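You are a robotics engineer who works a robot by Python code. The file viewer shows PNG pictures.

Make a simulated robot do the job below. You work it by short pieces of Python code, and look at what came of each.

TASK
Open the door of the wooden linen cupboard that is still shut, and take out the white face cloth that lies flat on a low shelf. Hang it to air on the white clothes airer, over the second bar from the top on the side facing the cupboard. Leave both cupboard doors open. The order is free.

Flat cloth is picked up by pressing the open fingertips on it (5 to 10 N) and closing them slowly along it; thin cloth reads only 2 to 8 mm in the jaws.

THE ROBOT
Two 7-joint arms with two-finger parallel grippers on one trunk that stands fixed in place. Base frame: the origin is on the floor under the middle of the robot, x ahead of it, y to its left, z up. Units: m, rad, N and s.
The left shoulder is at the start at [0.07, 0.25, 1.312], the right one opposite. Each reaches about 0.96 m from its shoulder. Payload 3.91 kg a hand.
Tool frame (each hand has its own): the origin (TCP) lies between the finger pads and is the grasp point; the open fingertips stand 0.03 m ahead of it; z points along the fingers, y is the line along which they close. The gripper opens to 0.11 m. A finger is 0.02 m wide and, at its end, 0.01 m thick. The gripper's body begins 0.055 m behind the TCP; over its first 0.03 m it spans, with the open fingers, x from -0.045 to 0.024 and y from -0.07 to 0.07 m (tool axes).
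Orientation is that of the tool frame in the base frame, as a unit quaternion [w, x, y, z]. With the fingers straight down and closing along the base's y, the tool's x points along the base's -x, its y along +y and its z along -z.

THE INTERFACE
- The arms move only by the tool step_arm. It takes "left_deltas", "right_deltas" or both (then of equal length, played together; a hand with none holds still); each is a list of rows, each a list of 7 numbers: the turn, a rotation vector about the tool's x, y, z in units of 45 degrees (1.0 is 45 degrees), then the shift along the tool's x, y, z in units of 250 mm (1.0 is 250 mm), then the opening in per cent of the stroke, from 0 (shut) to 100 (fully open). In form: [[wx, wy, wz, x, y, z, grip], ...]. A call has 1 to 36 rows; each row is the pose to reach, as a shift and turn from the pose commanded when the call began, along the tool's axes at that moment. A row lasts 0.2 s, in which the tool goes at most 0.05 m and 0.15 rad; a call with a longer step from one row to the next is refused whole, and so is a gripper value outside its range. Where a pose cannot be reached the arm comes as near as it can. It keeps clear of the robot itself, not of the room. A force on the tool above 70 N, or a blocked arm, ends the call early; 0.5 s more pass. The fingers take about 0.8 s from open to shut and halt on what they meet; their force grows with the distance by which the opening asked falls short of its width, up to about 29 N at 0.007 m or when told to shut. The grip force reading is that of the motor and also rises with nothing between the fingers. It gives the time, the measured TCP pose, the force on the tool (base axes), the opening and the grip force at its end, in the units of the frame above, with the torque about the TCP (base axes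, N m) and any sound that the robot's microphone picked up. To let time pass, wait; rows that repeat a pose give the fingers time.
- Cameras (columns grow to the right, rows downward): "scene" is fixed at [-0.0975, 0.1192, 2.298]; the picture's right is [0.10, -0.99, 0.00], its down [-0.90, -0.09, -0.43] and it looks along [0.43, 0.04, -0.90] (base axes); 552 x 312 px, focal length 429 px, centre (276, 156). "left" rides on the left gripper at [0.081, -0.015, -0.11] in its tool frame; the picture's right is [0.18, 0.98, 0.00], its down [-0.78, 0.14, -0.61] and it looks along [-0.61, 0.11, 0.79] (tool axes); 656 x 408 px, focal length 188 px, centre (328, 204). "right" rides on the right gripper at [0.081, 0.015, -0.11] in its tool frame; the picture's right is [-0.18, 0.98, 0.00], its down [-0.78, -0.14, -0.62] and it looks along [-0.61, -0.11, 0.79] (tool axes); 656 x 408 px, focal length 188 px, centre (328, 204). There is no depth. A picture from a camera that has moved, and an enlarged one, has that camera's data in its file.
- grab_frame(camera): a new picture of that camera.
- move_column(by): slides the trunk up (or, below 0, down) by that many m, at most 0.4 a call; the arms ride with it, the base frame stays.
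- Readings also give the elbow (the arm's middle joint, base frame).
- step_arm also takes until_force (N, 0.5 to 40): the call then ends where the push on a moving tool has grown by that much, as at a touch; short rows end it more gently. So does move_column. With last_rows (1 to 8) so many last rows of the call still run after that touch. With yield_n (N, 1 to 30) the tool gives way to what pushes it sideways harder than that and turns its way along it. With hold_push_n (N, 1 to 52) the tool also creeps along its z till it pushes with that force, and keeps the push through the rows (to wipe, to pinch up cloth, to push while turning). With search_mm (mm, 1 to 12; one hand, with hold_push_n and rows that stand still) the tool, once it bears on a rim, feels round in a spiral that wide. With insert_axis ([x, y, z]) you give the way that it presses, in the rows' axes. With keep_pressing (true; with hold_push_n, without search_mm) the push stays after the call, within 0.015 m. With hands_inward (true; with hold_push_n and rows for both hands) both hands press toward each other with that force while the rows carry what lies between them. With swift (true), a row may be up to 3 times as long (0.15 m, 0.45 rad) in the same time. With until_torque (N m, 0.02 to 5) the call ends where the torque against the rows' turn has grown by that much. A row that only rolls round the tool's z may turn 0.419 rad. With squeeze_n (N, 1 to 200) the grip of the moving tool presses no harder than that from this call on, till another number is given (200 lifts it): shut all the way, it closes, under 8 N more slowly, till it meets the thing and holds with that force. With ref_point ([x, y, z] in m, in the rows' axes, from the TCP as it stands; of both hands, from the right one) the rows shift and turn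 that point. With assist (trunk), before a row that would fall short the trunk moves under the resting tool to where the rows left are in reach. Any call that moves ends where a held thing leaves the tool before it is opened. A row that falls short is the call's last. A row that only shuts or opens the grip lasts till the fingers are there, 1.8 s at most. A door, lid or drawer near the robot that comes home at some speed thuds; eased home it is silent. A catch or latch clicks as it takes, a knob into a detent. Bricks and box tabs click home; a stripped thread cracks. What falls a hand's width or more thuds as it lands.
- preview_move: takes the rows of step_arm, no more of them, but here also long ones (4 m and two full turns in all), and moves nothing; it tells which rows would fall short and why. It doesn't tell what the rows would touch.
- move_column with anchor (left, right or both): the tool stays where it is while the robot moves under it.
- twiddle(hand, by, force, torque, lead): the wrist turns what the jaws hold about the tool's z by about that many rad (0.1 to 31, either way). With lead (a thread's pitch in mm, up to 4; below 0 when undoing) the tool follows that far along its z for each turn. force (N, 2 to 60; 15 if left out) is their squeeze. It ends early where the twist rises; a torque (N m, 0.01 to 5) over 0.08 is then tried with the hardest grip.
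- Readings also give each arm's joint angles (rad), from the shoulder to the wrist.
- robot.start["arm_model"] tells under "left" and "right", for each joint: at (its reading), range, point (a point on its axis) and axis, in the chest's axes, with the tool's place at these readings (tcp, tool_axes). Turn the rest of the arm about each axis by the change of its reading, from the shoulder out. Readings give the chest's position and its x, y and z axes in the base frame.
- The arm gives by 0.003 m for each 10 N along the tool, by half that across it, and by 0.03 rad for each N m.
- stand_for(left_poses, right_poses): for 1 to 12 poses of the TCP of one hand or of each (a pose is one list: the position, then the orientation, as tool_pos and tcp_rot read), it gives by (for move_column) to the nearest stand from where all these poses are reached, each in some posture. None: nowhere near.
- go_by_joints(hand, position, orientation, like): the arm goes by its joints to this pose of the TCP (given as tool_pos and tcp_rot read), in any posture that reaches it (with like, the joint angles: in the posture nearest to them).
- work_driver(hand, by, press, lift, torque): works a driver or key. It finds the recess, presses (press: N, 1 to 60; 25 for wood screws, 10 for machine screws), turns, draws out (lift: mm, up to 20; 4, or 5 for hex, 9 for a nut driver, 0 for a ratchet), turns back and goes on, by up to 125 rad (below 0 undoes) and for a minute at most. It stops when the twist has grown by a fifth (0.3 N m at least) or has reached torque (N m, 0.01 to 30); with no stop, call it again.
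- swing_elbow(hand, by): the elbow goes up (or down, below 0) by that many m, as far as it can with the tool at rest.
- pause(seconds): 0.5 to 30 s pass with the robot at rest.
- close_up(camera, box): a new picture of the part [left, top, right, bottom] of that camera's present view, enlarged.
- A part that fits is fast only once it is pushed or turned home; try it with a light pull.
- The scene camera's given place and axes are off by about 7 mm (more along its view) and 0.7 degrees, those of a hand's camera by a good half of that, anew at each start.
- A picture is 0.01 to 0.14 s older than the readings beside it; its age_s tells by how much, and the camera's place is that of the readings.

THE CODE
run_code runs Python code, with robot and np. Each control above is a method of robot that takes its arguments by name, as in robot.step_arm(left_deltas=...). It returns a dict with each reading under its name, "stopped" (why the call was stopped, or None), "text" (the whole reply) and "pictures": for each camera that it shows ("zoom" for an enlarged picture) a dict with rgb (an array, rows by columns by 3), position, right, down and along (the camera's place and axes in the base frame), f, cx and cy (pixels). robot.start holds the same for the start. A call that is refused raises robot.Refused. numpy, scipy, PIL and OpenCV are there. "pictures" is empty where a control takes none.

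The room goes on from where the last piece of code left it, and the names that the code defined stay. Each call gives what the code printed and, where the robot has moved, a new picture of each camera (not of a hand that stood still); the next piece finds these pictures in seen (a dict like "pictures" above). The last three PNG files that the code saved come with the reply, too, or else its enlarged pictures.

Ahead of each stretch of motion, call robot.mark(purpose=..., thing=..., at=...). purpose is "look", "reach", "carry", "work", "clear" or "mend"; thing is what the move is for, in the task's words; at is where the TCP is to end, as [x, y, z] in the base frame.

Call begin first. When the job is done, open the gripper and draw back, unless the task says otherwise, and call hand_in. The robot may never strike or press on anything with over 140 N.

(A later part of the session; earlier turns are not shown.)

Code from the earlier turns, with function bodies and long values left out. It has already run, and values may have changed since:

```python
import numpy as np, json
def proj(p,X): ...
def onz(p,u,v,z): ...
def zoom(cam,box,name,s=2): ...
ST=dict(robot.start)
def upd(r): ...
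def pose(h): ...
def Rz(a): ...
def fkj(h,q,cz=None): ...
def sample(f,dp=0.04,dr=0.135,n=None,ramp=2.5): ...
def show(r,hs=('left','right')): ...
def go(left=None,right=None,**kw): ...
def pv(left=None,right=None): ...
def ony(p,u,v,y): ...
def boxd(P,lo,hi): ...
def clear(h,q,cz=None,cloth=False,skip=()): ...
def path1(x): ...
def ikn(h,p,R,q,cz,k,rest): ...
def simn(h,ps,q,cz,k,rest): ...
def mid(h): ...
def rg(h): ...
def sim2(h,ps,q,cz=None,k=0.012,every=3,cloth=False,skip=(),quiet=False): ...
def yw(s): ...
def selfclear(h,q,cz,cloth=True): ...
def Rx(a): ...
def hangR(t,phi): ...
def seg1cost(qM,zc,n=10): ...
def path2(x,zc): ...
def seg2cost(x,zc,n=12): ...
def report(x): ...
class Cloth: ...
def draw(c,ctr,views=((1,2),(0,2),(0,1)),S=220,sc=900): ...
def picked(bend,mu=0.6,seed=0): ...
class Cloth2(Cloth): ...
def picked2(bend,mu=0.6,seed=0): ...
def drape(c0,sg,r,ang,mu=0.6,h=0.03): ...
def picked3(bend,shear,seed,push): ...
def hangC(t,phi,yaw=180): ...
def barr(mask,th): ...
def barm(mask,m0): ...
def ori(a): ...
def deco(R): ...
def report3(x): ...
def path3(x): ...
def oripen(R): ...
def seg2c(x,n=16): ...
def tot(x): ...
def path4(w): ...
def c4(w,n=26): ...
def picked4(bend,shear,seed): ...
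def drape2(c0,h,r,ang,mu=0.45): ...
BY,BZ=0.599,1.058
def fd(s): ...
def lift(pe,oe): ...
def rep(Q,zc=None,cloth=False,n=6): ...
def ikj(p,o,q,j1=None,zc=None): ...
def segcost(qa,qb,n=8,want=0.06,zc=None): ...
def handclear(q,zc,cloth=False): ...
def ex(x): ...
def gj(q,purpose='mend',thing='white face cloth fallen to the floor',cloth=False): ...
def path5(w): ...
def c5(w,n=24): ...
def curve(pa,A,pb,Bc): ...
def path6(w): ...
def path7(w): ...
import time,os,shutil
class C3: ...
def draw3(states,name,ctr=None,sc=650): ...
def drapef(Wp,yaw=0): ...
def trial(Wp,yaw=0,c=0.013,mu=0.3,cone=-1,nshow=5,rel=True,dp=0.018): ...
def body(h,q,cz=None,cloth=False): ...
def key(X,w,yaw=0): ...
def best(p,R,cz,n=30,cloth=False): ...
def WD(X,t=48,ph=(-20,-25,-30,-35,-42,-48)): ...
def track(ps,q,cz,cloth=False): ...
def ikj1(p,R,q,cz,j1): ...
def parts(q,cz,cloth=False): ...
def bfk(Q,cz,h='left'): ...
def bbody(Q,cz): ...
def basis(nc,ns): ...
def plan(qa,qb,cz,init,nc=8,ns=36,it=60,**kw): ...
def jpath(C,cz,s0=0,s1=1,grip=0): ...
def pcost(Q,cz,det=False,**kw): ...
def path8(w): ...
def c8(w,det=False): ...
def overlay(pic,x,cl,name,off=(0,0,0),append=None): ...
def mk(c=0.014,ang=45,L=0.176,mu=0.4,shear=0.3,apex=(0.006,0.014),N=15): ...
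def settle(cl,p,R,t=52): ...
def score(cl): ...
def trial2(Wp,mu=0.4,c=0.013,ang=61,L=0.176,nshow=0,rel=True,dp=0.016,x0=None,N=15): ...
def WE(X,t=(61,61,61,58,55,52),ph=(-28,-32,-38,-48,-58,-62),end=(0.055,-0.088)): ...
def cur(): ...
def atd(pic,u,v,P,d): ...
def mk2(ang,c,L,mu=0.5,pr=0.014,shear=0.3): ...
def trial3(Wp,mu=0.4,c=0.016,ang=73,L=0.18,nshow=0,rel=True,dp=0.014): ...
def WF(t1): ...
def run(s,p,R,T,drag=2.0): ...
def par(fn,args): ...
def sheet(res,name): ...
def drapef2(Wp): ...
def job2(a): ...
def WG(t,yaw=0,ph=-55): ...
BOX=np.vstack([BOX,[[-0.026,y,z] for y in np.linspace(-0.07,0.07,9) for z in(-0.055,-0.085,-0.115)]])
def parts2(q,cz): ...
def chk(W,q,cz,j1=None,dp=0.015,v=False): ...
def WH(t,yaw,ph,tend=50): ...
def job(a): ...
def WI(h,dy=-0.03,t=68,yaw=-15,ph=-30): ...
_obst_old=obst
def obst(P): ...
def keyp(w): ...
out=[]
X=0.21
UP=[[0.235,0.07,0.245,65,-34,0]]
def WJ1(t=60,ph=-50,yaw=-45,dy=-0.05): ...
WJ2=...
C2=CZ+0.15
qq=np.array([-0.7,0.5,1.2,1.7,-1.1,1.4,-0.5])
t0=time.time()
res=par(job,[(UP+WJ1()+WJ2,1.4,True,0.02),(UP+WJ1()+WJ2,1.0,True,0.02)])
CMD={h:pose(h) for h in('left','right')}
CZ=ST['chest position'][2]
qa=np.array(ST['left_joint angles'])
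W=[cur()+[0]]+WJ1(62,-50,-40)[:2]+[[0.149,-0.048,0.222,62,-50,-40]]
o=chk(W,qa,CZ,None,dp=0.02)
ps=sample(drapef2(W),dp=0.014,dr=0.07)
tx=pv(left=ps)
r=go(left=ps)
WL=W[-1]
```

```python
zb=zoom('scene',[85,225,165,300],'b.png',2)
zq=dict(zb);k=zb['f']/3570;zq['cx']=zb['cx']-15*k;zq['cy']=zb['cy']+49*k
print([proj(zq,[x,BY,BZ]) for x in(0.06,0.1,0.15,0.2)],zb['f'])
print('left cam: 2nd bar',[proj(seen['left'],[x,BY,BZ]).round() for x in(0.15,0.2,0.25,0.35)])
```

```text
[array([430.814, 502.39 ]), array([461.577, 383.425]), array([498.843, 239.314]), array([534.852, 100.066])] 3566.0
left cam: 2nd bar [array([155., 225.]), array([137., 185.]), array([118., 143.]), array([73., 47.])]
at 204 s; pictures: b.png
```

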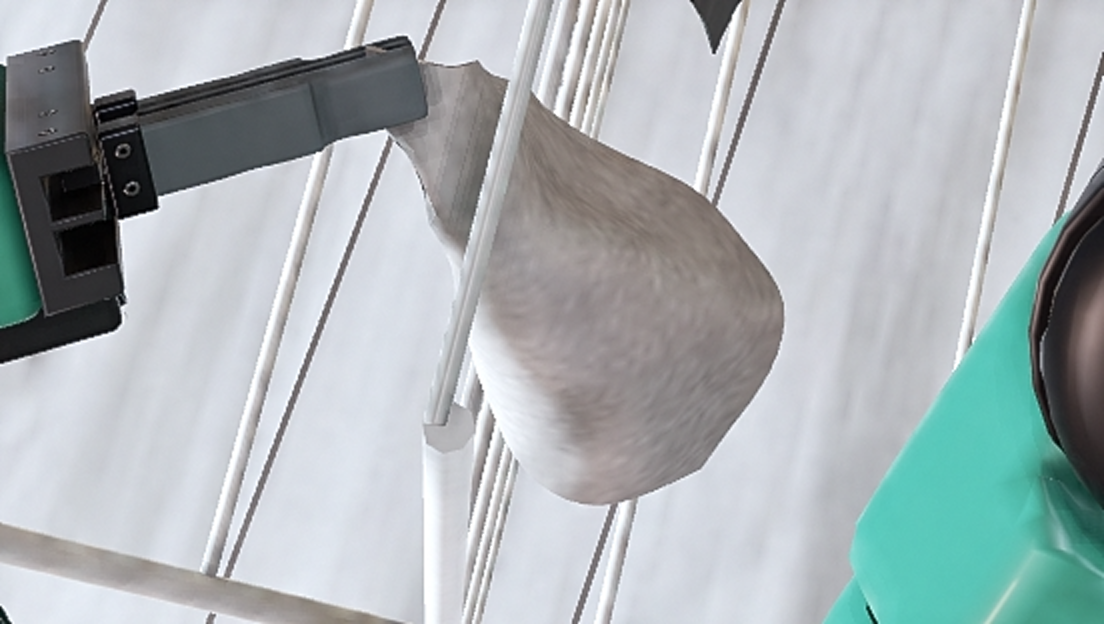

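```python
qa=np.array(ST['left_joint angles'])
W=[WL,[0.149,-0.052,0.18,62,-50,-40],[0.152,-0.05,0.115,62,-50,-40],[0.185,-0.032,0.068,65,-38,-26]]
o=chk(W,qa,CZ,None,dp=0.02);print(o)
ps=sample(drapef2(W),dp=0.014,dr=0.07);tx=pv(left=ps);print(len(ps))
assert 'short' not in tx and min(v[0] for v in o[0].values())>0.015
robot.mark(purpose='mend',thing='white face cloth',at=[float(v) for v in ps[-1][0]])
r=go(left=ps);WL=W[-1]
za=zoom('left',[170,90,420,250],'a.png',1.7)
zb=zoom('scene',[85,205,185,290],'b.png',2)
```

```text
({'fore': (0.048, 10), 'wrist': (0.085, 11), 'hand': (0.056, 11), 'body': (0.021, 9), 'finger': (0.022, 0), 'cam': (0.134, 3)}, 12, np.float64(0.0001), array([-0.7 ,  0.32,  1.15,  1.69, -1.15,  1.71, -0.86]))
every row is in reach
16
t 208.0 stopped None
left tool_pos=[0.1642, 0.5841, 1.1366] tcp_rot=[0.385, 0.815, -0.009, 0.432] force=[0.1, -0.8, 0.1] wrist_torque=[-0.04, 0.04, -0.02] grip_width=0.0028 finger_force=28.9 joint angles=[-0.757, 0.34, 1.115, 1.688, -1.098, 1.66, -0.892] elbow=[-0.1797, 0.3998, 1.2123]
chest [0.0006, -0.0011, 1.4887] [-0.924, 0.016]
["left joints allow a turn about the tool's z of: [2.094, -4.189]"]
at 209 s; pictures: scene, left, a.png, b.png
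```

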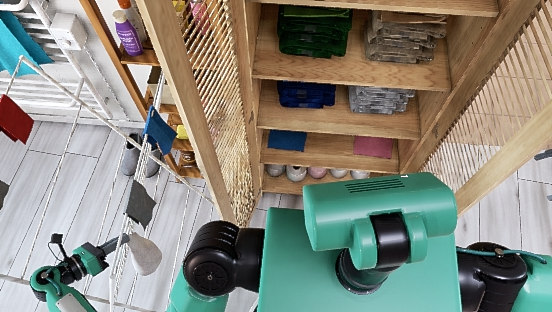

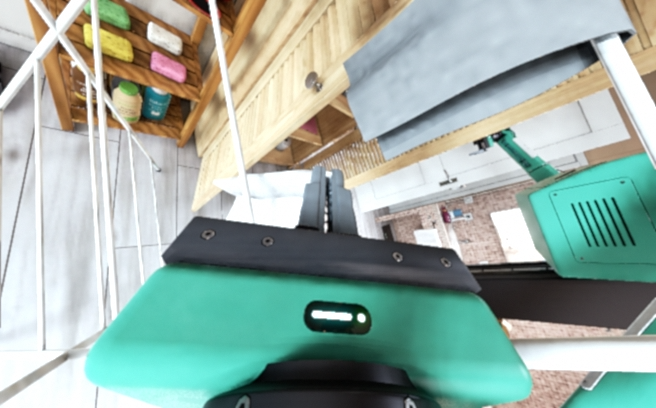

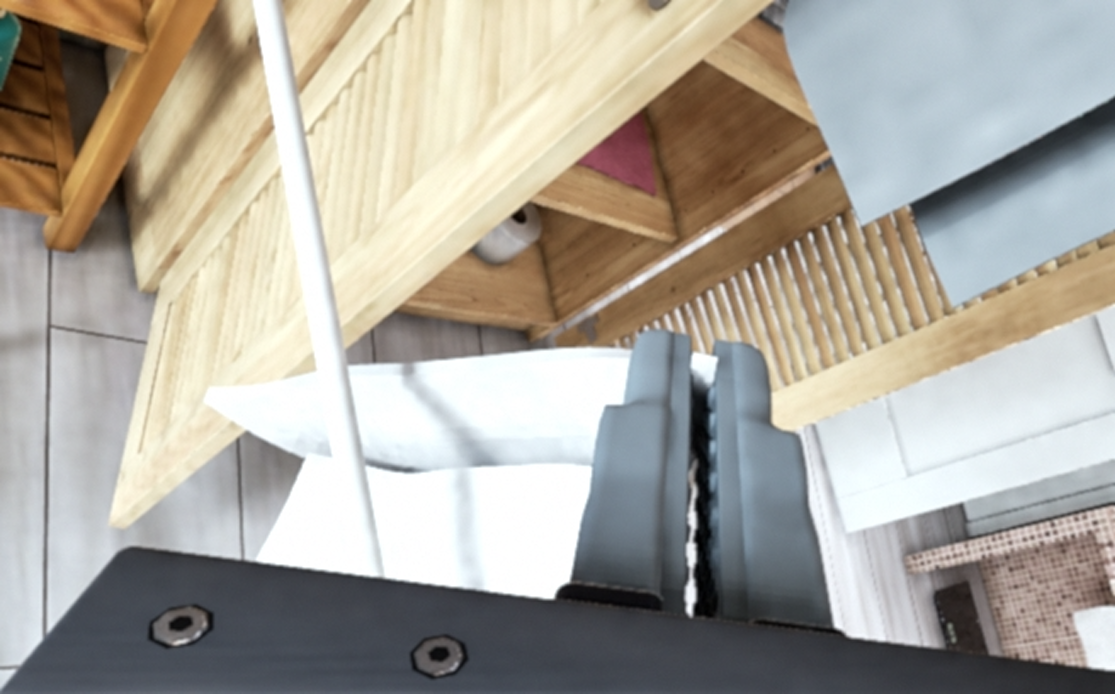

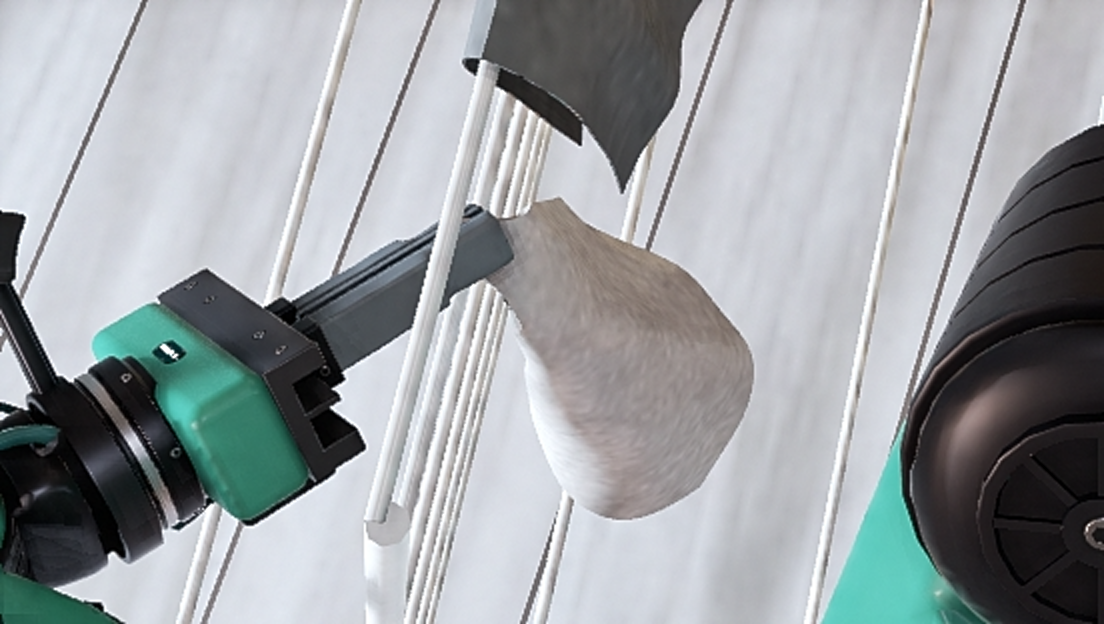

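```python
qa=np.array(ST['left_joint angles']);CZ=ST['chest position'][2]
print('bar in hand cam',[proj(za,[x,BY,BZ]).round() for x in(0.17,0.2,0.25,0.3)],'seen (375,570),(335,375),(270,0)')
for u,v in((374,570),(332,365),(268,0)):print(onz(za,u,v,BZ),ony(za,u,v,BY))
BOX[BOX[:,0]==-0.026,0]=-0.03
def mis(R):
    d=np.cos(np.radians(71))*R[:,2]-np.sin(np.radians(71))*R[:,0];return np.degrees(np.arcsin(d[0])),np.degrees(np.arcsin(R[0,1]))
for tp in([-0.015,0.04],[0.0,0.028],[0.02,0.02],[0.04,0.005]):
    out=[]
    for Xk in(0.205,):
      for t in(56,62,68,74):
        for ph in(-5,-20,-35,-50,-65):
          for yaw in(0,-10,-20,-30):
            p,R=keyp([Xk]+tp+[t,ph,yaw]);q=ikj1(p,R,qa,CZ,-0.92);o=parts2(q,CZ)
            if o['body']>=0.008 and min(o['fore'],o['wrist'],o['hand'],o['cam'])>=0.022:
                a,b=mis(R);out.append((round(abs(a)+0.5*abs(b),1),round(a),round(b),t,ph,yaw,o))
    out.sort(key=lambda a:a[0]);print(tp);[print('  ',o) for o in out[:4]]
```

```text
bar in hand cam [array([383., 552.]), array([359., 420.]), array([321., 212.]), array([286.,  19.])] seen (375,570),(335,375),(270,0)
[0.166 0.602 1.058] [0.167 0.599 1.053]
[0.213 0.603 1.058] [0.216 0.599 1.051]
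[0.303 0.603 1.058] [0.31  0.599 1.051]
[-0.015, 0.04]
   (np.float64(13.8), -11, -6, 68, -50, -10, {'fore': 0.053, 'wrist': 0.051, 'hand': 0.028, 'body': 0.015, 'finger': 0.023, 'cam': 0.122})
   (np.float64(15.0), -15, 0, 56, -35, 0, {'fore': 0.04, 'wrist': 0.04, 'hand': 0.022, 'body': 0.008, 'finger': 0.023, 'cam': 0.115})
   (np.float64(15.0), -15, 0, 56, -50, 0, {'fore': 0.052, 'wrist': 0.054, 'hand': 0.033, 'body': 0.022, 'finger': 0.024, 'cam': 0.128})
   (np.float64(15.0), -15, 0, 56, -65, 0, {'fore': 0.058, 'wrist': 0.061, 'hand': 0.039, 'body': 0.013, 'finger': 0.026, 'cam': 0.124})
[0.0, 0.028]
   (np.float64(7.9), -5, -6, 74, -50, -10, {'fore': 0.053, 'wrist': 0.047, 'hand': 0.024, 'body': 0.011, 'finger': 0.009, 'cam': 0.118})
   (np.float64(9.0), -9, 0, 62, -50, 0, {'fore': 0.053, 'wrist': 0.05, 'hand': 0.028, 'body': 0.016, 'finger': 0.009, 'cam': 0.123})
   (np.float64(9.0), -9, 0, 62, -65, 0, {'fore': 0.058, 'wrist': 0.056, 'hand': 0.033, 'body': 0.012, 'finger': 0.009, 'cam': 0.109})
   (np.float64(13.8), -11, -6, 68, -50, -10, {'fore': 0.061, 'wrist': 0.061, 'hand': 0.038, 'body': 0.02, 'finger': 0.009, 'cam': 0.131})
[0.02, 0.02]
   (np.float64(3.0), -3, 0, 68, -50, 0, {'fore': 0.057, 'wrist': 0.051, 'hand': 0.03, 'body': 0.016, 'finger': 0.019, 'cam': 0.121})
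   (np.float64(3.0), -3, 0, 68, -65, 0, {'fore': 0.061, 'wrist': 0.055, 'hand': 0.033, 'body': 0.016, 'finger': 0.015, 'cam': 0.094})
   (np.float64(6.8), -3, -8, 74, -35, -10, {'fore': 0.06, 'wrist': 0.056, 'hand': 0.034, 'body': 0.01, 'finger': 0.016, 'cam': 0.121})
   (np.float64(7.9), -5, -6, 74, -50, -10, {'fore': 0.065, 'wrist': 0.062, 'hand': 0.04, 'body': 0.02, 'finger': 0.019, 'cam': 0.112})
[0.04, 0.005]
   (np.float64(3.0), -3, 0, 68, -35, 0, {'fore': 0.059, 'wrist': 0.054, 'hand': 0.036, 'body': 0.013, 'finger': 0.023, 'cam': 0.126})
   (np.float64(3.0), -3, 0, 68, -50, 0, {'fore': 0.067, 'wrist': 0.063, 'hand': 0.044, 'body': 0.022, 'finger': 0.024, 'cam': 0.098})
   (np.float64(3.0), -3, 0, 68, -65, 0, {'fore': 0.072, 'wrist': 0.068, 'hand': 0.047, 'body': 0.027, 'finger': 0.027, 'cam': 0.069})
   (np.float64(3.0), 3, 0, 74, -50, 0, {'fore': 0.058, 'wrist': 0.049, 'hand': 0.028, 'body': 0.013, 'finger': 0.024, 'cam': 0.1})
at 209 s; pictures: none, as the robot has not moved
```

```python
X=0.205
WK=[WL,[X,-0.014,0.041,66,-50,-10],[X,0.003,0.027,68,-52,-4],[X,0.024,0.018,70,-52,0],[X,0.047,-0.003,70,-50,0],[X,0.06,-0.04,66,-50,0],[X,0.052,-0.098,56,-48,0]]
for j1 in(None,-0.9):print(j1,chk(WK,qa,CZ,j1,dp=0.01,v=j1 is None))
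def job3(a):
    W,mu,c,ang,N=a;cl=mk(ang=ang,L=0.18,c=c,mu=mu,apex=(0.007,0.022),N=N);cl.pin=np.where(cl.uv.sum(1)<1.1*cl.h)[0];S=[]
    ps=sample(drapef2(W),dp=0.01,dr=0.07);p,R,_=ps[0];o=np.array([0,-0.06,0]);loc=cl.loc
    cl.loc=np.c_[0.004-cl.uv[:,0],0*cl.uv[:,0],0.012+cl.uv[:,1]];cl.init(p+o,hangC(45,0,0),-1);cl.loc=loc;cl.run(p+o,hangC(ang-10,0,0),0.4,drag=8);cl.run(p+o,R,0.5,drag=8);cl.run(p,R,0.5,drag=8)
    idx=set(np.linspace(0,len(ps)-1,7).astype(int)[1:])
    for i,(p,R,g) in enumerate(ps):
        cl.run(p,R,0.2)
        if i in idx:S.append((cl.x.copy(),cl.T))
    cl.run(p,R,0.3);sh=cl.share();cl.held=False;cl.run(p,R,0.8);S.append((cl.x.copy(),cl.T))
    return S,(len(ps),round(sh,2),round(cl.share(),2),float(np.ptp(cl.x[:,0]).round(3)),round(float((cl.x[:,2]@cl.m)/cl.m.sum()-BZ),3))
t0=time.time();res=par(job3,[(WK,1.0,0.016,72,15),(WK,1.4,0.014,72,15),(WK,1.2,0.016,82,15),(WK,1.2,0.015,72,12)]);sheet(res,'a.png');print(time.time()-t0)
```

```text
0 [ 0.187 -0.032  0.067] [-0.75  0.34  1.11  1.69 -1.1   1.64 -0.87] {'fore': 0.052, 'wrist': 0.084, 'hand': 0.055, 'body': 0.018, 'finger': 0.031, 'cam': 0.134}
2 [ 0.198 -0.026  0.056] [-0.73  0.31  1.1   1.68 -1.1   1.57 -0.77] {'fore': 0.044, 'wrist': 0.071, 'hand': 0.046, 'body': 0.021, 'finger': 0.038, 'cam': 0.134}
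4 [ 0.205 -0.014  0.041] [-0.7   0.27  1.1   1.65 -1.1   1.48 -0.69] {'fore': 0.039, 'wrist': 0.057, 'hand': 0.035, 'body': 0.02, 'finger': 0.024, 'cam': 0.128}
6 [0.205 0.002 0.027] [-0.67  0.23  1.11  1.62 -1.1   1.41 -0.67] {'fore': 0.041, 'wrist': 0.049, 'hand': 0.027, 'body': 0.012, 'finger': 0.009, 'cam': 0.122}
8 [0.205 0.022 0.019] [-0.65  0.21  1.13  1.58 -1.11  1.36 -0.68] {'fore': 0.043, 'wrist': 0.049, 'hand': 0.027, 'body': 0.014, 'finger': 0.02, 'cam': 0.115}
10 [0.205 0.039 0.007] [-0.62  0.24  1.13  1.51 -1.11  1.37 -0.73] {'fore': 0.044, 'wrist': 0.058, 'hand': 0.038, 'body': 0.019, 'finger': 0.024, 'cam': 0.099}
12 [ 0.205  0.05  -0.009] [-0.6   0.27  1.13  1.44 -1.12  1.39 -0.78] {'fore': 0.045, 'wrist': 0.064, 'hand': 0.044, 'body': 0.018, 'finger': 0.034, 'cam': 0.083}
14 [ 0.205  0.058 -0.028] [-0.59  0.31  1.1   1.36 -1.13  1.41 -0.82] {'fore': 0.046, 'wrist': 0.07, 'hand': 0.051, 'body': 0.027, 'finger': 0.047, 'cam': 0.066}
16 [ 0.205  0.06  -0.048] [-0.57  0.34  1.07  1.28 -1.15  1.44 -0.86] {'fore': 0.044, 'wrist': 0.069, 'hand': 0.053, 'body': 0.022, 'finger': 0.061, 'cam': 0.053}
18 [ 0.205  0.059 -0.069] [-0.56  0.37  1.04  1.22 -1.18  1.46 -0.9 ] {'fore': 0.04, 'wrist': 0.057, 'hand': 0.053, 'body': 0.023, 'finger': 0.076, 'cam': 0.046}
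20 [ 0.205  0.055 -0.09 ] [-0.55  0.4   1.    1.17 -1.21  1.47 -0.94] {'fore': 0.034, 'wrist': 0.047, 'hand': 0.051, 'body': 0.031, 'finger': 0.089, 'cam': 0.046}
22 [ 0.205  0.052 -0.098] [-0.55  0.41  0.98  1.16 -1.23  1.48 -0.95] {'fore': 0.032, 'wrist': 0.044, 'hand': 0.049, 'body': 0.034, 'finger': 0.093, 'cam': 0.049}
None ({'fore': (0.032, 22), 'wrist': (0.044, 22), 'hand': (0.025, 7), 'body': (0.012, 6), 'finger': (0.009, 6), 'cam': (0.045, 19)}, 23, np.float64(0.0002), array([-0.55,  0.41,  0.98,  1.16, -1.23,  1.48, -0.95]))
-0.9 ({'fore': (0.044, 22), 'wrist': (0.044, 22), 'hand': (0.025, 7), 'body': (0.012, 6), 'finger': (0.009, 6), 'cam': (0.045, 19)}, 23, np.float64(0.0002), array([-0.65,  0.48,  0.84,  1.16, -1.04,  1.36, -1.01]))
(25, 0.48, 0.46, 0.16, -0.023)
(25, 0.47, 0.44, 0.164, -0.024)
(25, 0.5, 0.5, 0.165, -0.023)
(25, 0.46, 0.46, 0.162, -0.027)
47.982359886169434
at 209 s; pictures: a.png
```

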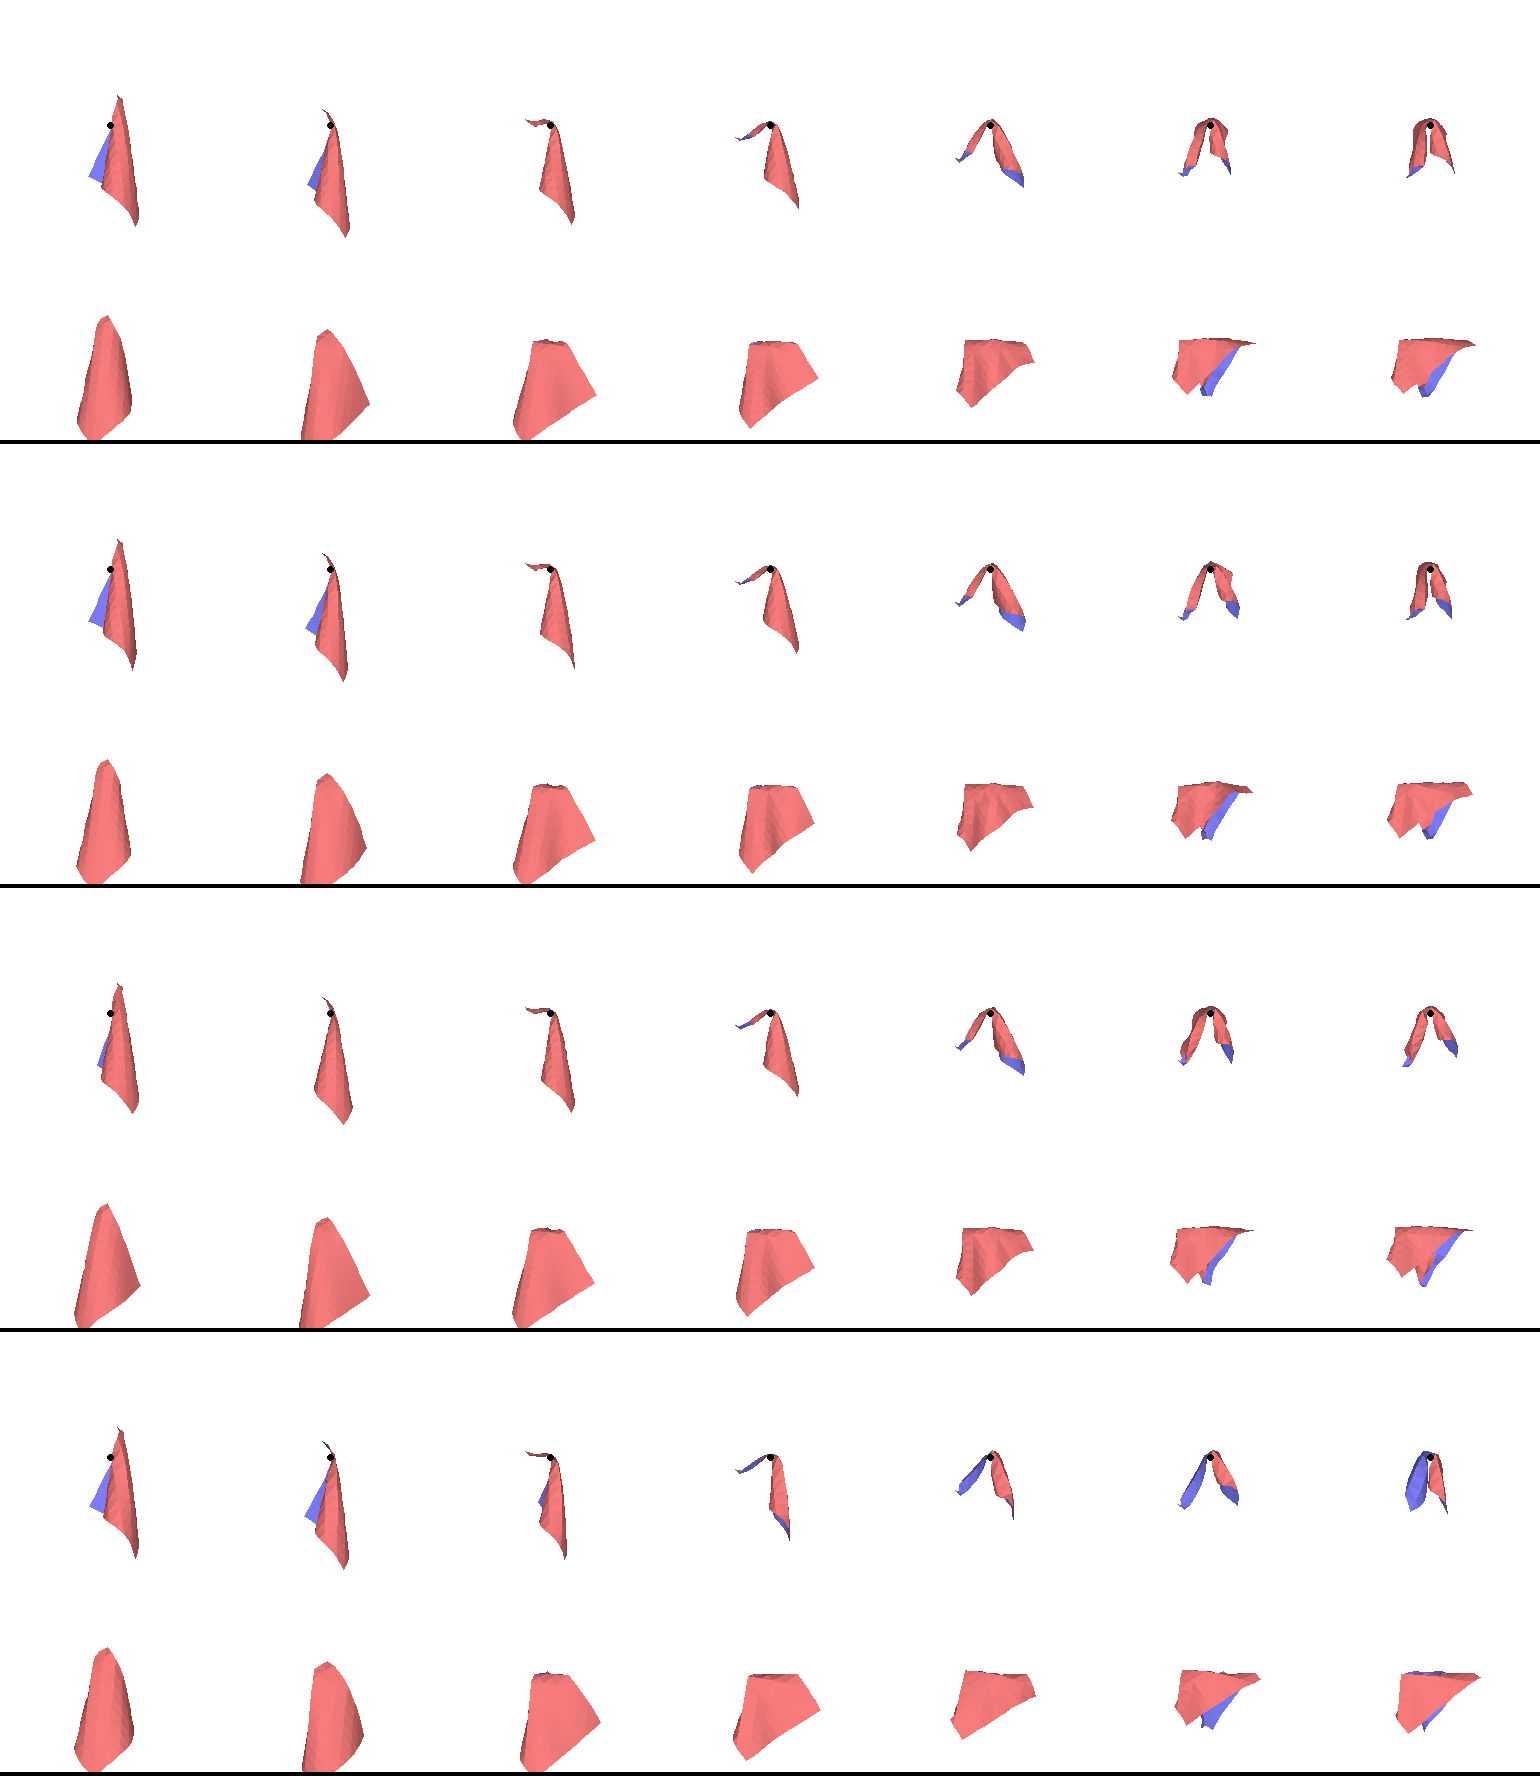

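```python
def WM(dx=0,t=70,x0=0.2,yaw=0,ph=-52):
    return [WL,[x0-0.005,-0.02,0.04,(66+t)/2,ph,-8+yaw],[x0,0.0,0.027,t-2,ph,-4+yaw],[x0+dx*0.45,0.024,0.018,t,ph,yaw],[x0+dx*0.85,0.047,-0.003,t,-50,yaw],[x0+dx,0.06,-0.04,66,-50,0],[x0+dx,0.052,-0.098,56,-48,0]]
t0=time.time();res=par(job3,[(WM(0.04),1.2,0.016,72,15),(WM(0,82),1.2,0.016,72,15),(WM(0.04,80),1.2,0.016,72,15),(WM(-0.025,74),1.2,0.016,72,15)]);sheet(res,'a.png');print(time.time()-t0)
for W in(WM(0.04),WM(0,82),WM(0.04,80)):print(chk(W,qa,CZ,None,dp=0.01))
```

```text
(27, 0.5, 0.49, 0.239, -0.029)
(28, 0.46, 0.41, 0.147, -0.028)
(29, 0.48, 0.46, 0.151, -0.025)
(27, 0.49, 0.46, 0.154, -0.025)
44.438690185546875
({'fore': (0.008, 25), 'wrist': (0.04, 25), 'hand': (0.019, 5), 'body': (0.007, 4), 'finger': (0.009, 7), 'cam': (0.045, 22)}, 26, np.float64(0.0002), array([-0.5 ,  0.43,  0.94,  1.16, -1.25,  1.43, -0.92]))
({'fore': (0.035, 7), 'wrist': (0.024, 9), 'hand': (-0.005, 8), 'body': (-0.007, 9), 'finger': (0.007, 8), 'cam': (0.044, 21)}, 25, np.float64(0.0002), array([-0.56,  0.41,  0.99,  1.15, -1.23,  1.48, -0.96]))
({'fore': (0.008, 25), 'wrist': (0.019, 10), 'hand': (-0.002, 9), 'body': (-0.006, 8), 'finger': (0.007, 8), 'cam': (0.045, 21)}, 26, np.float64(0.0002), array([-0.5 ,  0.43,  0.94,  1.16, -1.25,  1.43, -0.92]))
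at 209 s; pictures: a.png
```

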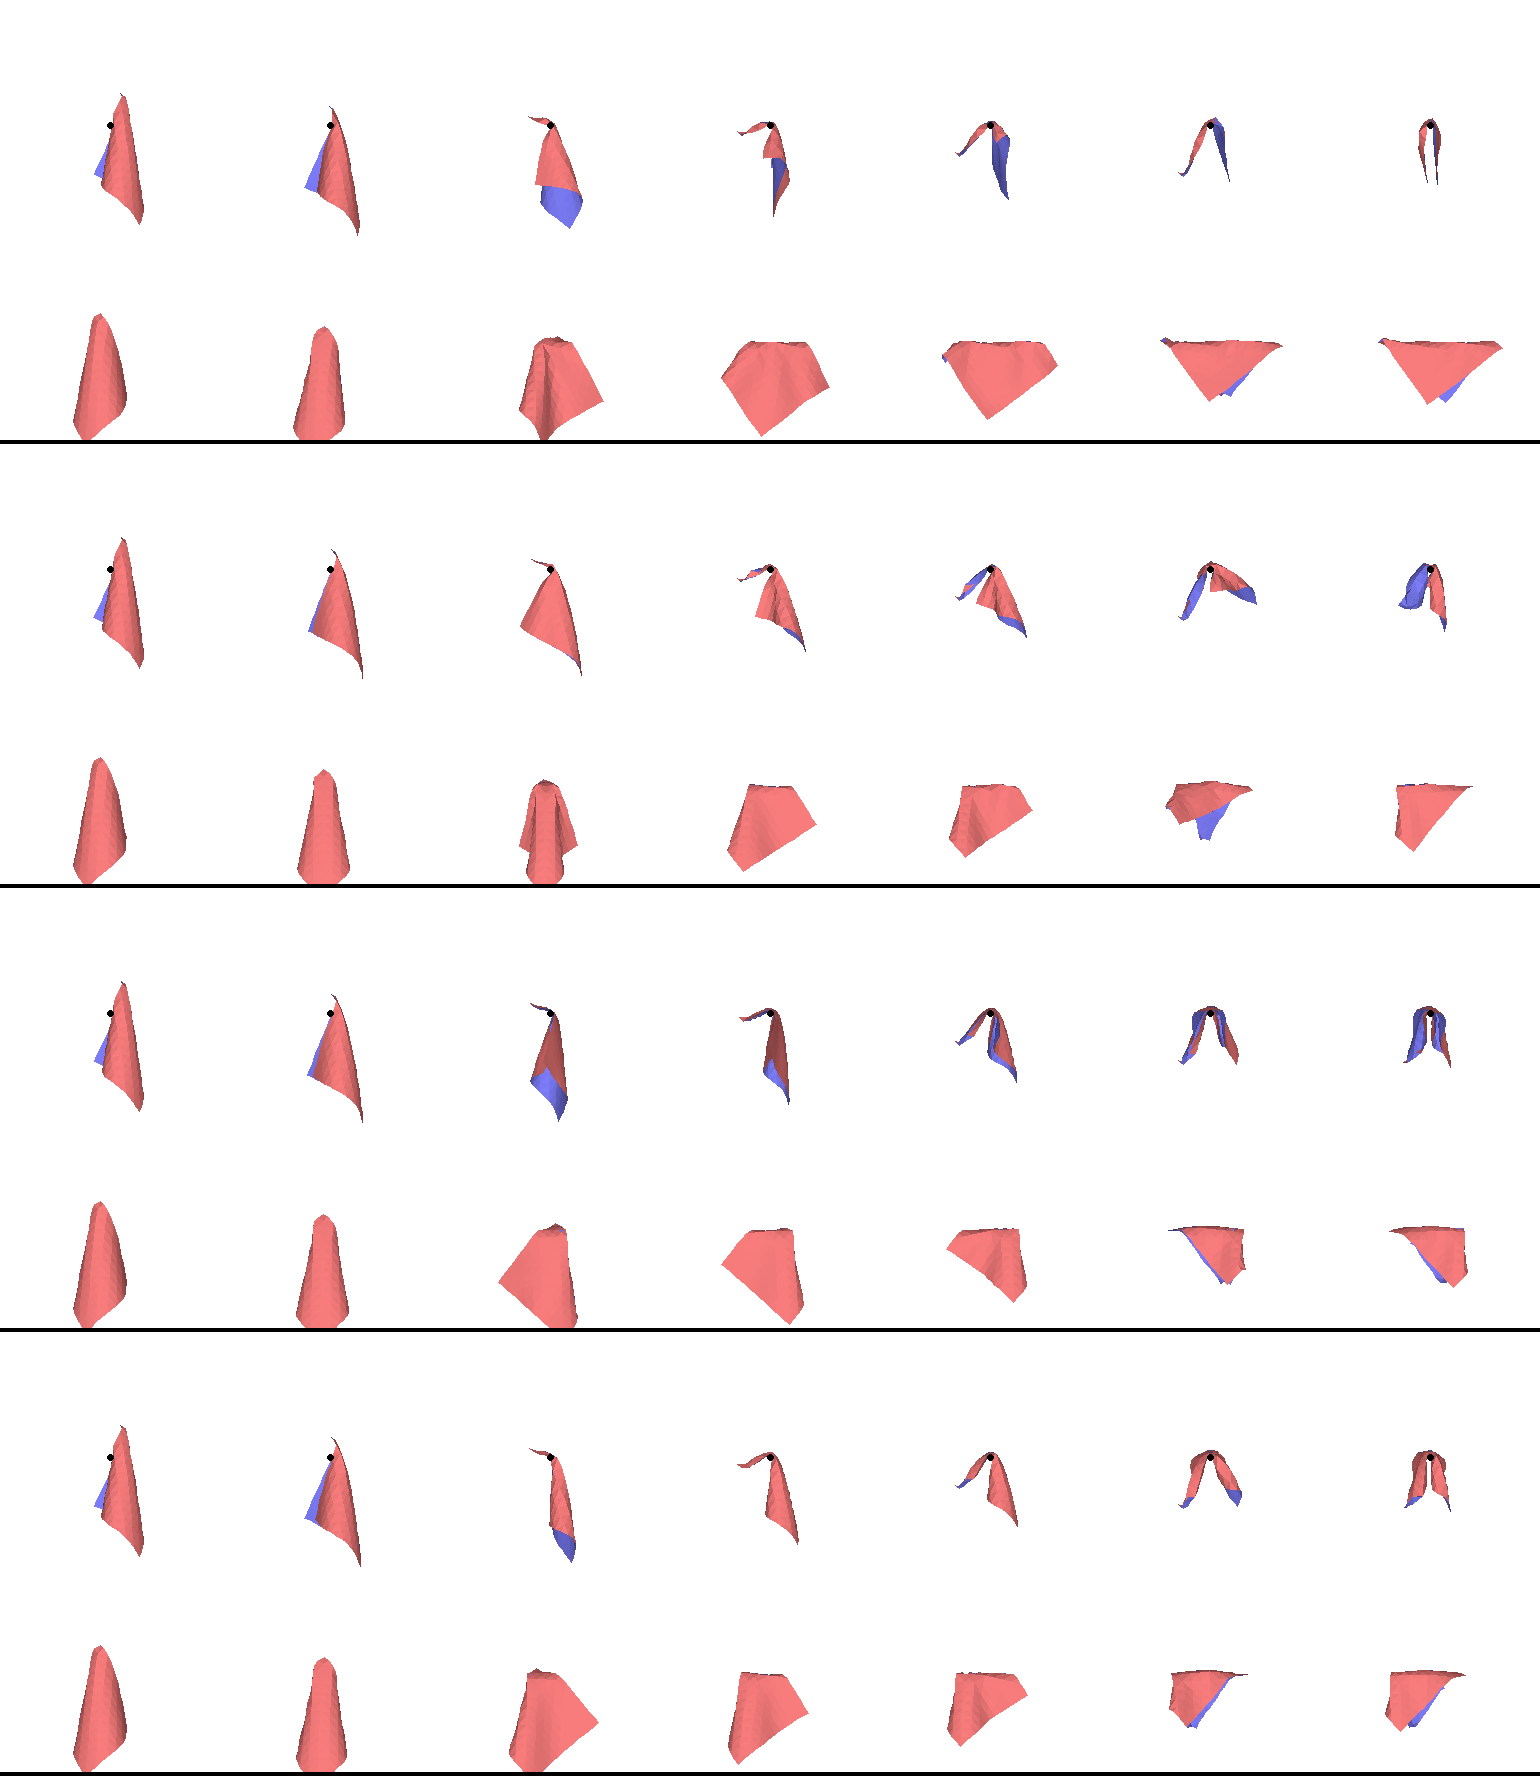

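```python
x0=0.196
W=[WL,[x0-0.003,-0.016,0.042,66,-50,-12],[x0,0.003,0.027,68,-52,-4],[x0+0.016,0.027,0.017,70,-52,0],[x0+0.032,0.05,-0.004,70,-50,0]]
o=chk(W,qa,CZ,None,dp=0.01);print(o)
ps=sample(drapef2(W),dp=0.007,dr=0.05);tx=pv(left=ps);print(len(ps))
assert 'short' not in tx and min(v[0] for v in o[0].values())>0.008
robot.mark(purpose='carry',thing='white face cloth',at=[float(v) for v in ps[-1][0]])
r=go(left=ps,until_force=5);WL=W[-1];print([l for l in r['text'].split('\n') if 'stop' in l or 'sound' in l])
za=zoom('left',[190,90,440,250],'a.png',1.7)
zb=zoom('scene',[85,195,175,275],'b.png',2)
```

```text
({'fore': (0.029, 13), 'wrist': (0.048, 8), 'hand': (0.026, 7), 'body': (0.012, 5), 'finger': (0.009, 6), 'cam': (0.086, 14)}, 15, np.float64(0.0001), array([-0.58,  0.28,  1.1 ,  1.46, -1.13,  1.35, -0.75]))
every row is in reach
22
t 214.9 stopped None
left tool_pos=[0.2006, 0.6541, 1.0611] tcp_rot=[0.347, 0.741, 0.243, 0.521] force=[0.7, -0.1, 0.6] wrist_torque=[-0.01, 0.0, 0.01] grip_width=0.0028 finger_force=28.5 joint angles=[-0.583, 0.271, 1.108, 1.464, -1.124, 1.356, -0.756] elbow=[-0.1318, 0.3744, 1.1637]
chest [0.0007, -0.0012, 1.4894] [-0.924, 0.016]
["left joints allow a turn about the tool's z of: [2.269, -4.363]"]
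[]
at 216 s; pictures: scene, left, a.png, b.png
```

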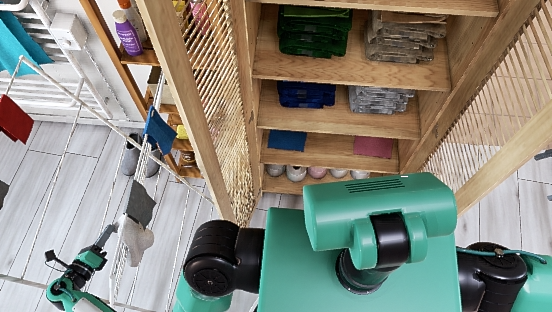

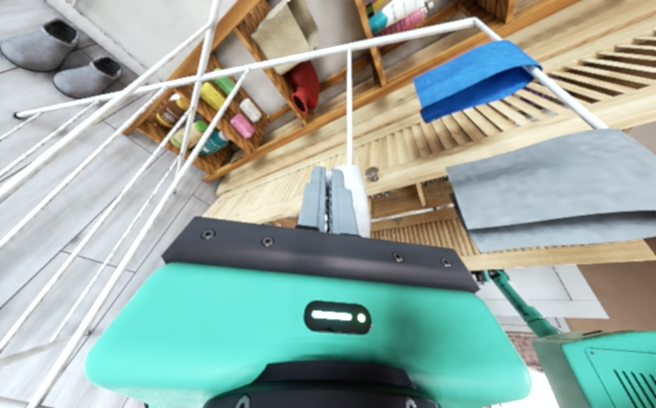

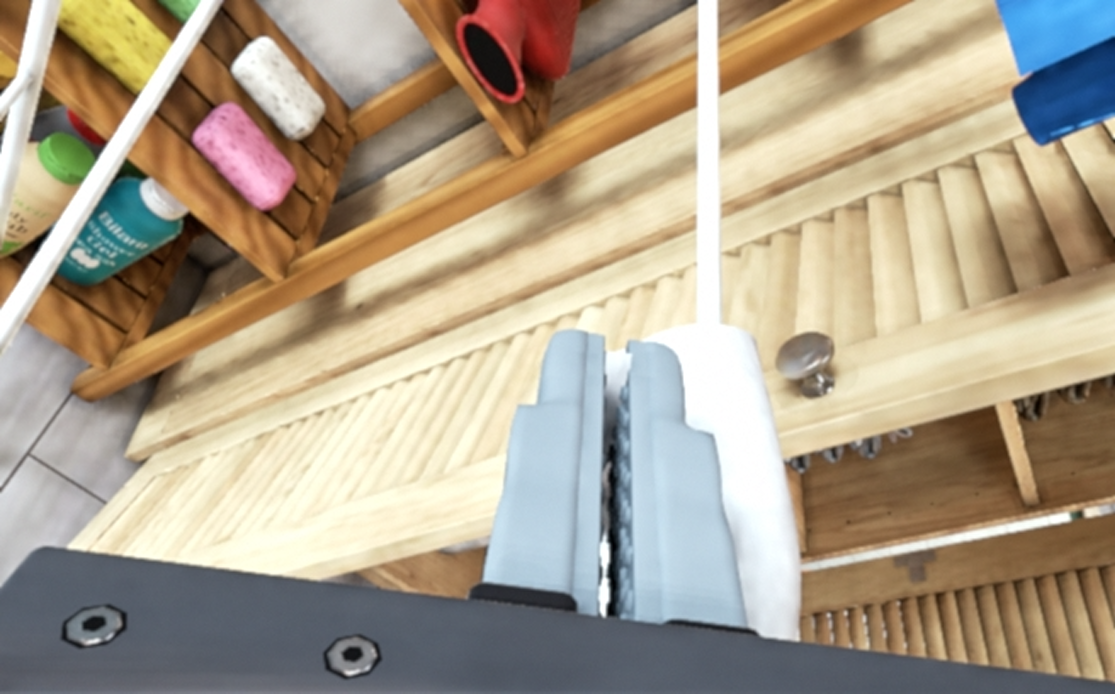

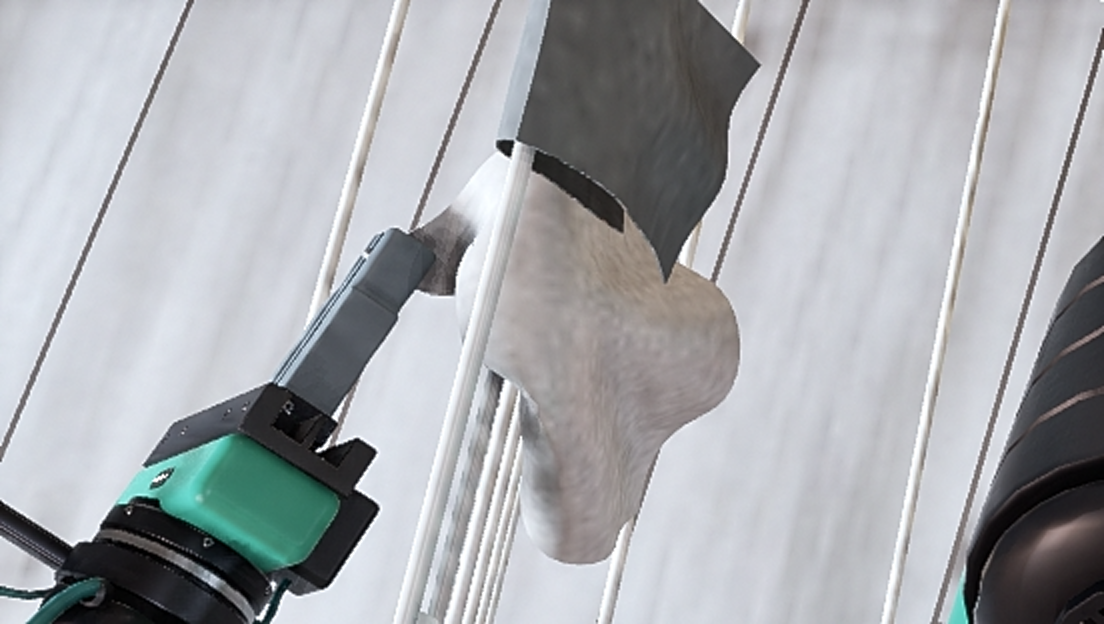

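```python
zb=zoom('scene',[108,205,160,272],'b.png',2.2)
zq=dict(zb);k=zb['f']/3570;zq['cx']=zb['cx']-15*k;zq['cy']=zb['cy']+49*k
print([(x,proj(zq,[x,0.6,1.056]).round()) for x in(0.1,0.15,0.2,0.25,0.3)],zb['f'])
print([onz(za,u,v,1.062) for u,v in((708,325),(790,635))])
```

```text
[(0.1, array([403., 678.])), (0.15, array([448., 501.])), (0.2, array([493., 330.])), (0.25, array([536., 164.])), (0.3, array([577.,   4.]))] 4390.9800000000005
[array([0.266, 0.618, 1.062]), array([0.203, 0.571, 1.062])]
at 217 s; pictures: b.png
```

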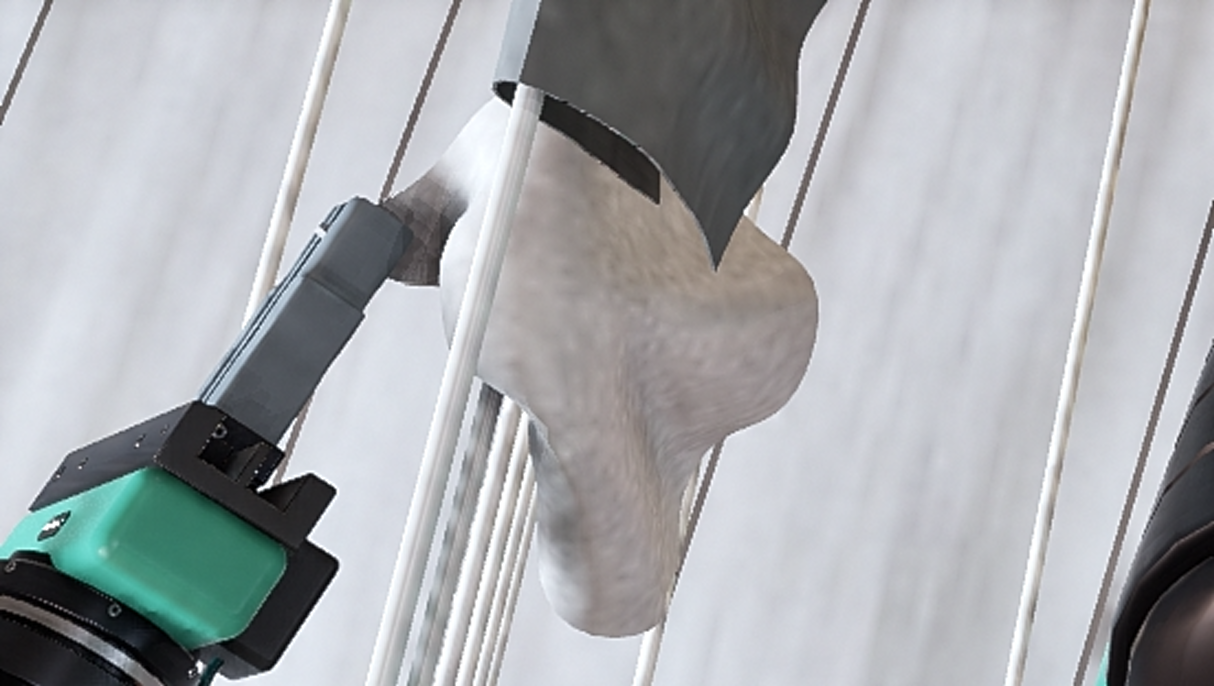

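```python
qa=np.array(ST['left_joint angles']);p,R=CMD['left']
W=[WL,[0.23,0.06,-0.035,68,-50,0],[0.229,0.058,-0.07,62,-49,0]]
Wend=[0.227,0.052,-0.10,57,-48,0]
for j1 in(-0.583,-0.72,-0.8):
    q=ikj1(p,R,qa,CZ,j1);print(j1,fkj('left',q,CZ)[2][3].round(3),chk(W+[Wend],q,CZ,None))
robot.mark(purpose='carry',thing='white face cloth',at=[float(v) for v in p])
r=upd(robot.swing_elbow(hand='left',by=0.06));show(r,['left'])
qa=np.array(ST['left_joint angles']);print(np.round(pose('left')[0]-p,4));CMD['left']=pose('left')
o=chk(W,qa,CZ,None,dp=0.01);print(o)
ps=sample(drapef2(W),dp=0.007,dr=0.05);tx=pv(left=ps);print(len(ps))
assert 'short' not in tx and min(v[0] for v in o[0].values())>0.015
robot.mark(purpose='carry',thing='white face cloth',at=[float(v) for v in ps[-1][0]])
r=go(left=ps,until_force=5);WL=W[-1];print([l for l in r['text'].split('\n') if 'stop' in l or 'sound' in l])
za=zoom('left',[230,90,480,250],'a.png',1.7)
zb=zoom('scene',[100,195,165,275],'b.png',2.2)
```

```text
-0.583 [-0.135  0.374  1.166] ({'fore': (0.016, 8), 'wrist': (0.041, 8), 'hand': (0.048, 0), 'body': (0.019, 4), 'finger': (0.034, 0), 'cam': (0.048, 5)}, 9, np.float64(0.0002), array([-0.52,  0.41,  0.96,  1.16, -1.23,  1.44, -0.94]))
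-0.72 [-0.169  0.402  1.203] ({'fore': (0.03, 7), 'wrist': (0.041, 8), 'hand': (0.048, 0), 'body': (0.019, 4), 'finger': (0.034, 0), 'cam': (0.048, 5)}, 9, np.float64(0.0002), array([-0.62,  0.49,  0.81,  1.16, -1.03,  1.32, -1.  ]))
-0.8 [-0.184  0.422  1.228] ({'fore': (0.037, 8), 'wrist': (0.041, 8), 'hand': (0.048, 0), 'body': (0.019, 4), 'finger': (0.034, 0), 'cam': (0.048, 5)}, 9, np.float64(0.0002), array([-0.68,  0.54,  0.72,  1.16, -0.9 ,  1.26, -1.05]))
t 218.5 stopped None
left tool_pos=[0.2004, 0.6543, 1.0612] tcp_rot=[0.348, 0.74, 0.242, 0.521] force=[0.4, 0.6, -0.7] wrist_torque=[-0.04, -0.03, 0.0] grip_width=0.0028 finger_force=29.6 joint angles=[-0.799, 0.401, 0.89, 1.466, -0.799, 1.141, -0.911] elbow=[-0.1793, 0.4232, 1.2284]
chest [0.0005, -0.0009, 1.489] [-0.924, 0.016]
[]
[-0.  0.  0.]
({'fore': (0.044, 7), 'wrist': (0.053, 9), 'hand': (0.047, 0), 'body': (0.019, 6), 'finger': (0.034, 0), 'cam': (0.048, 9)}, 10, np.float64(0.0002), array([-0.71,  0.51,  0.78,  1.23, -0.86,  1.23, -1.  ]))
every row is in reach
12
t 222.3 stopped None
left tool_pos=[0.2017, 0.6662, 0.9961] tcp_rot=[0.356, 0.78, 0.214, 0.468] force=[-0.1, 0.0, 0.6] wrist_torque=[-0.05, -0.01, -0.03] grip_width=0.0029 finger_force=28.8 joint angles=[-0.716, 0.501, 0.785, 1.234, -0.86, 1.241, -1.007] elbow=[-0.146, 0.4546, 1.2197]
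chest [0.0017, -0.0009, 1.4876] [-0.924, 0.016]
["left joints allow a turn about the tool's z of: [2.094, -4.887]"]
[]
at 223 s; pictures: scene, left, a.png, b.png
```

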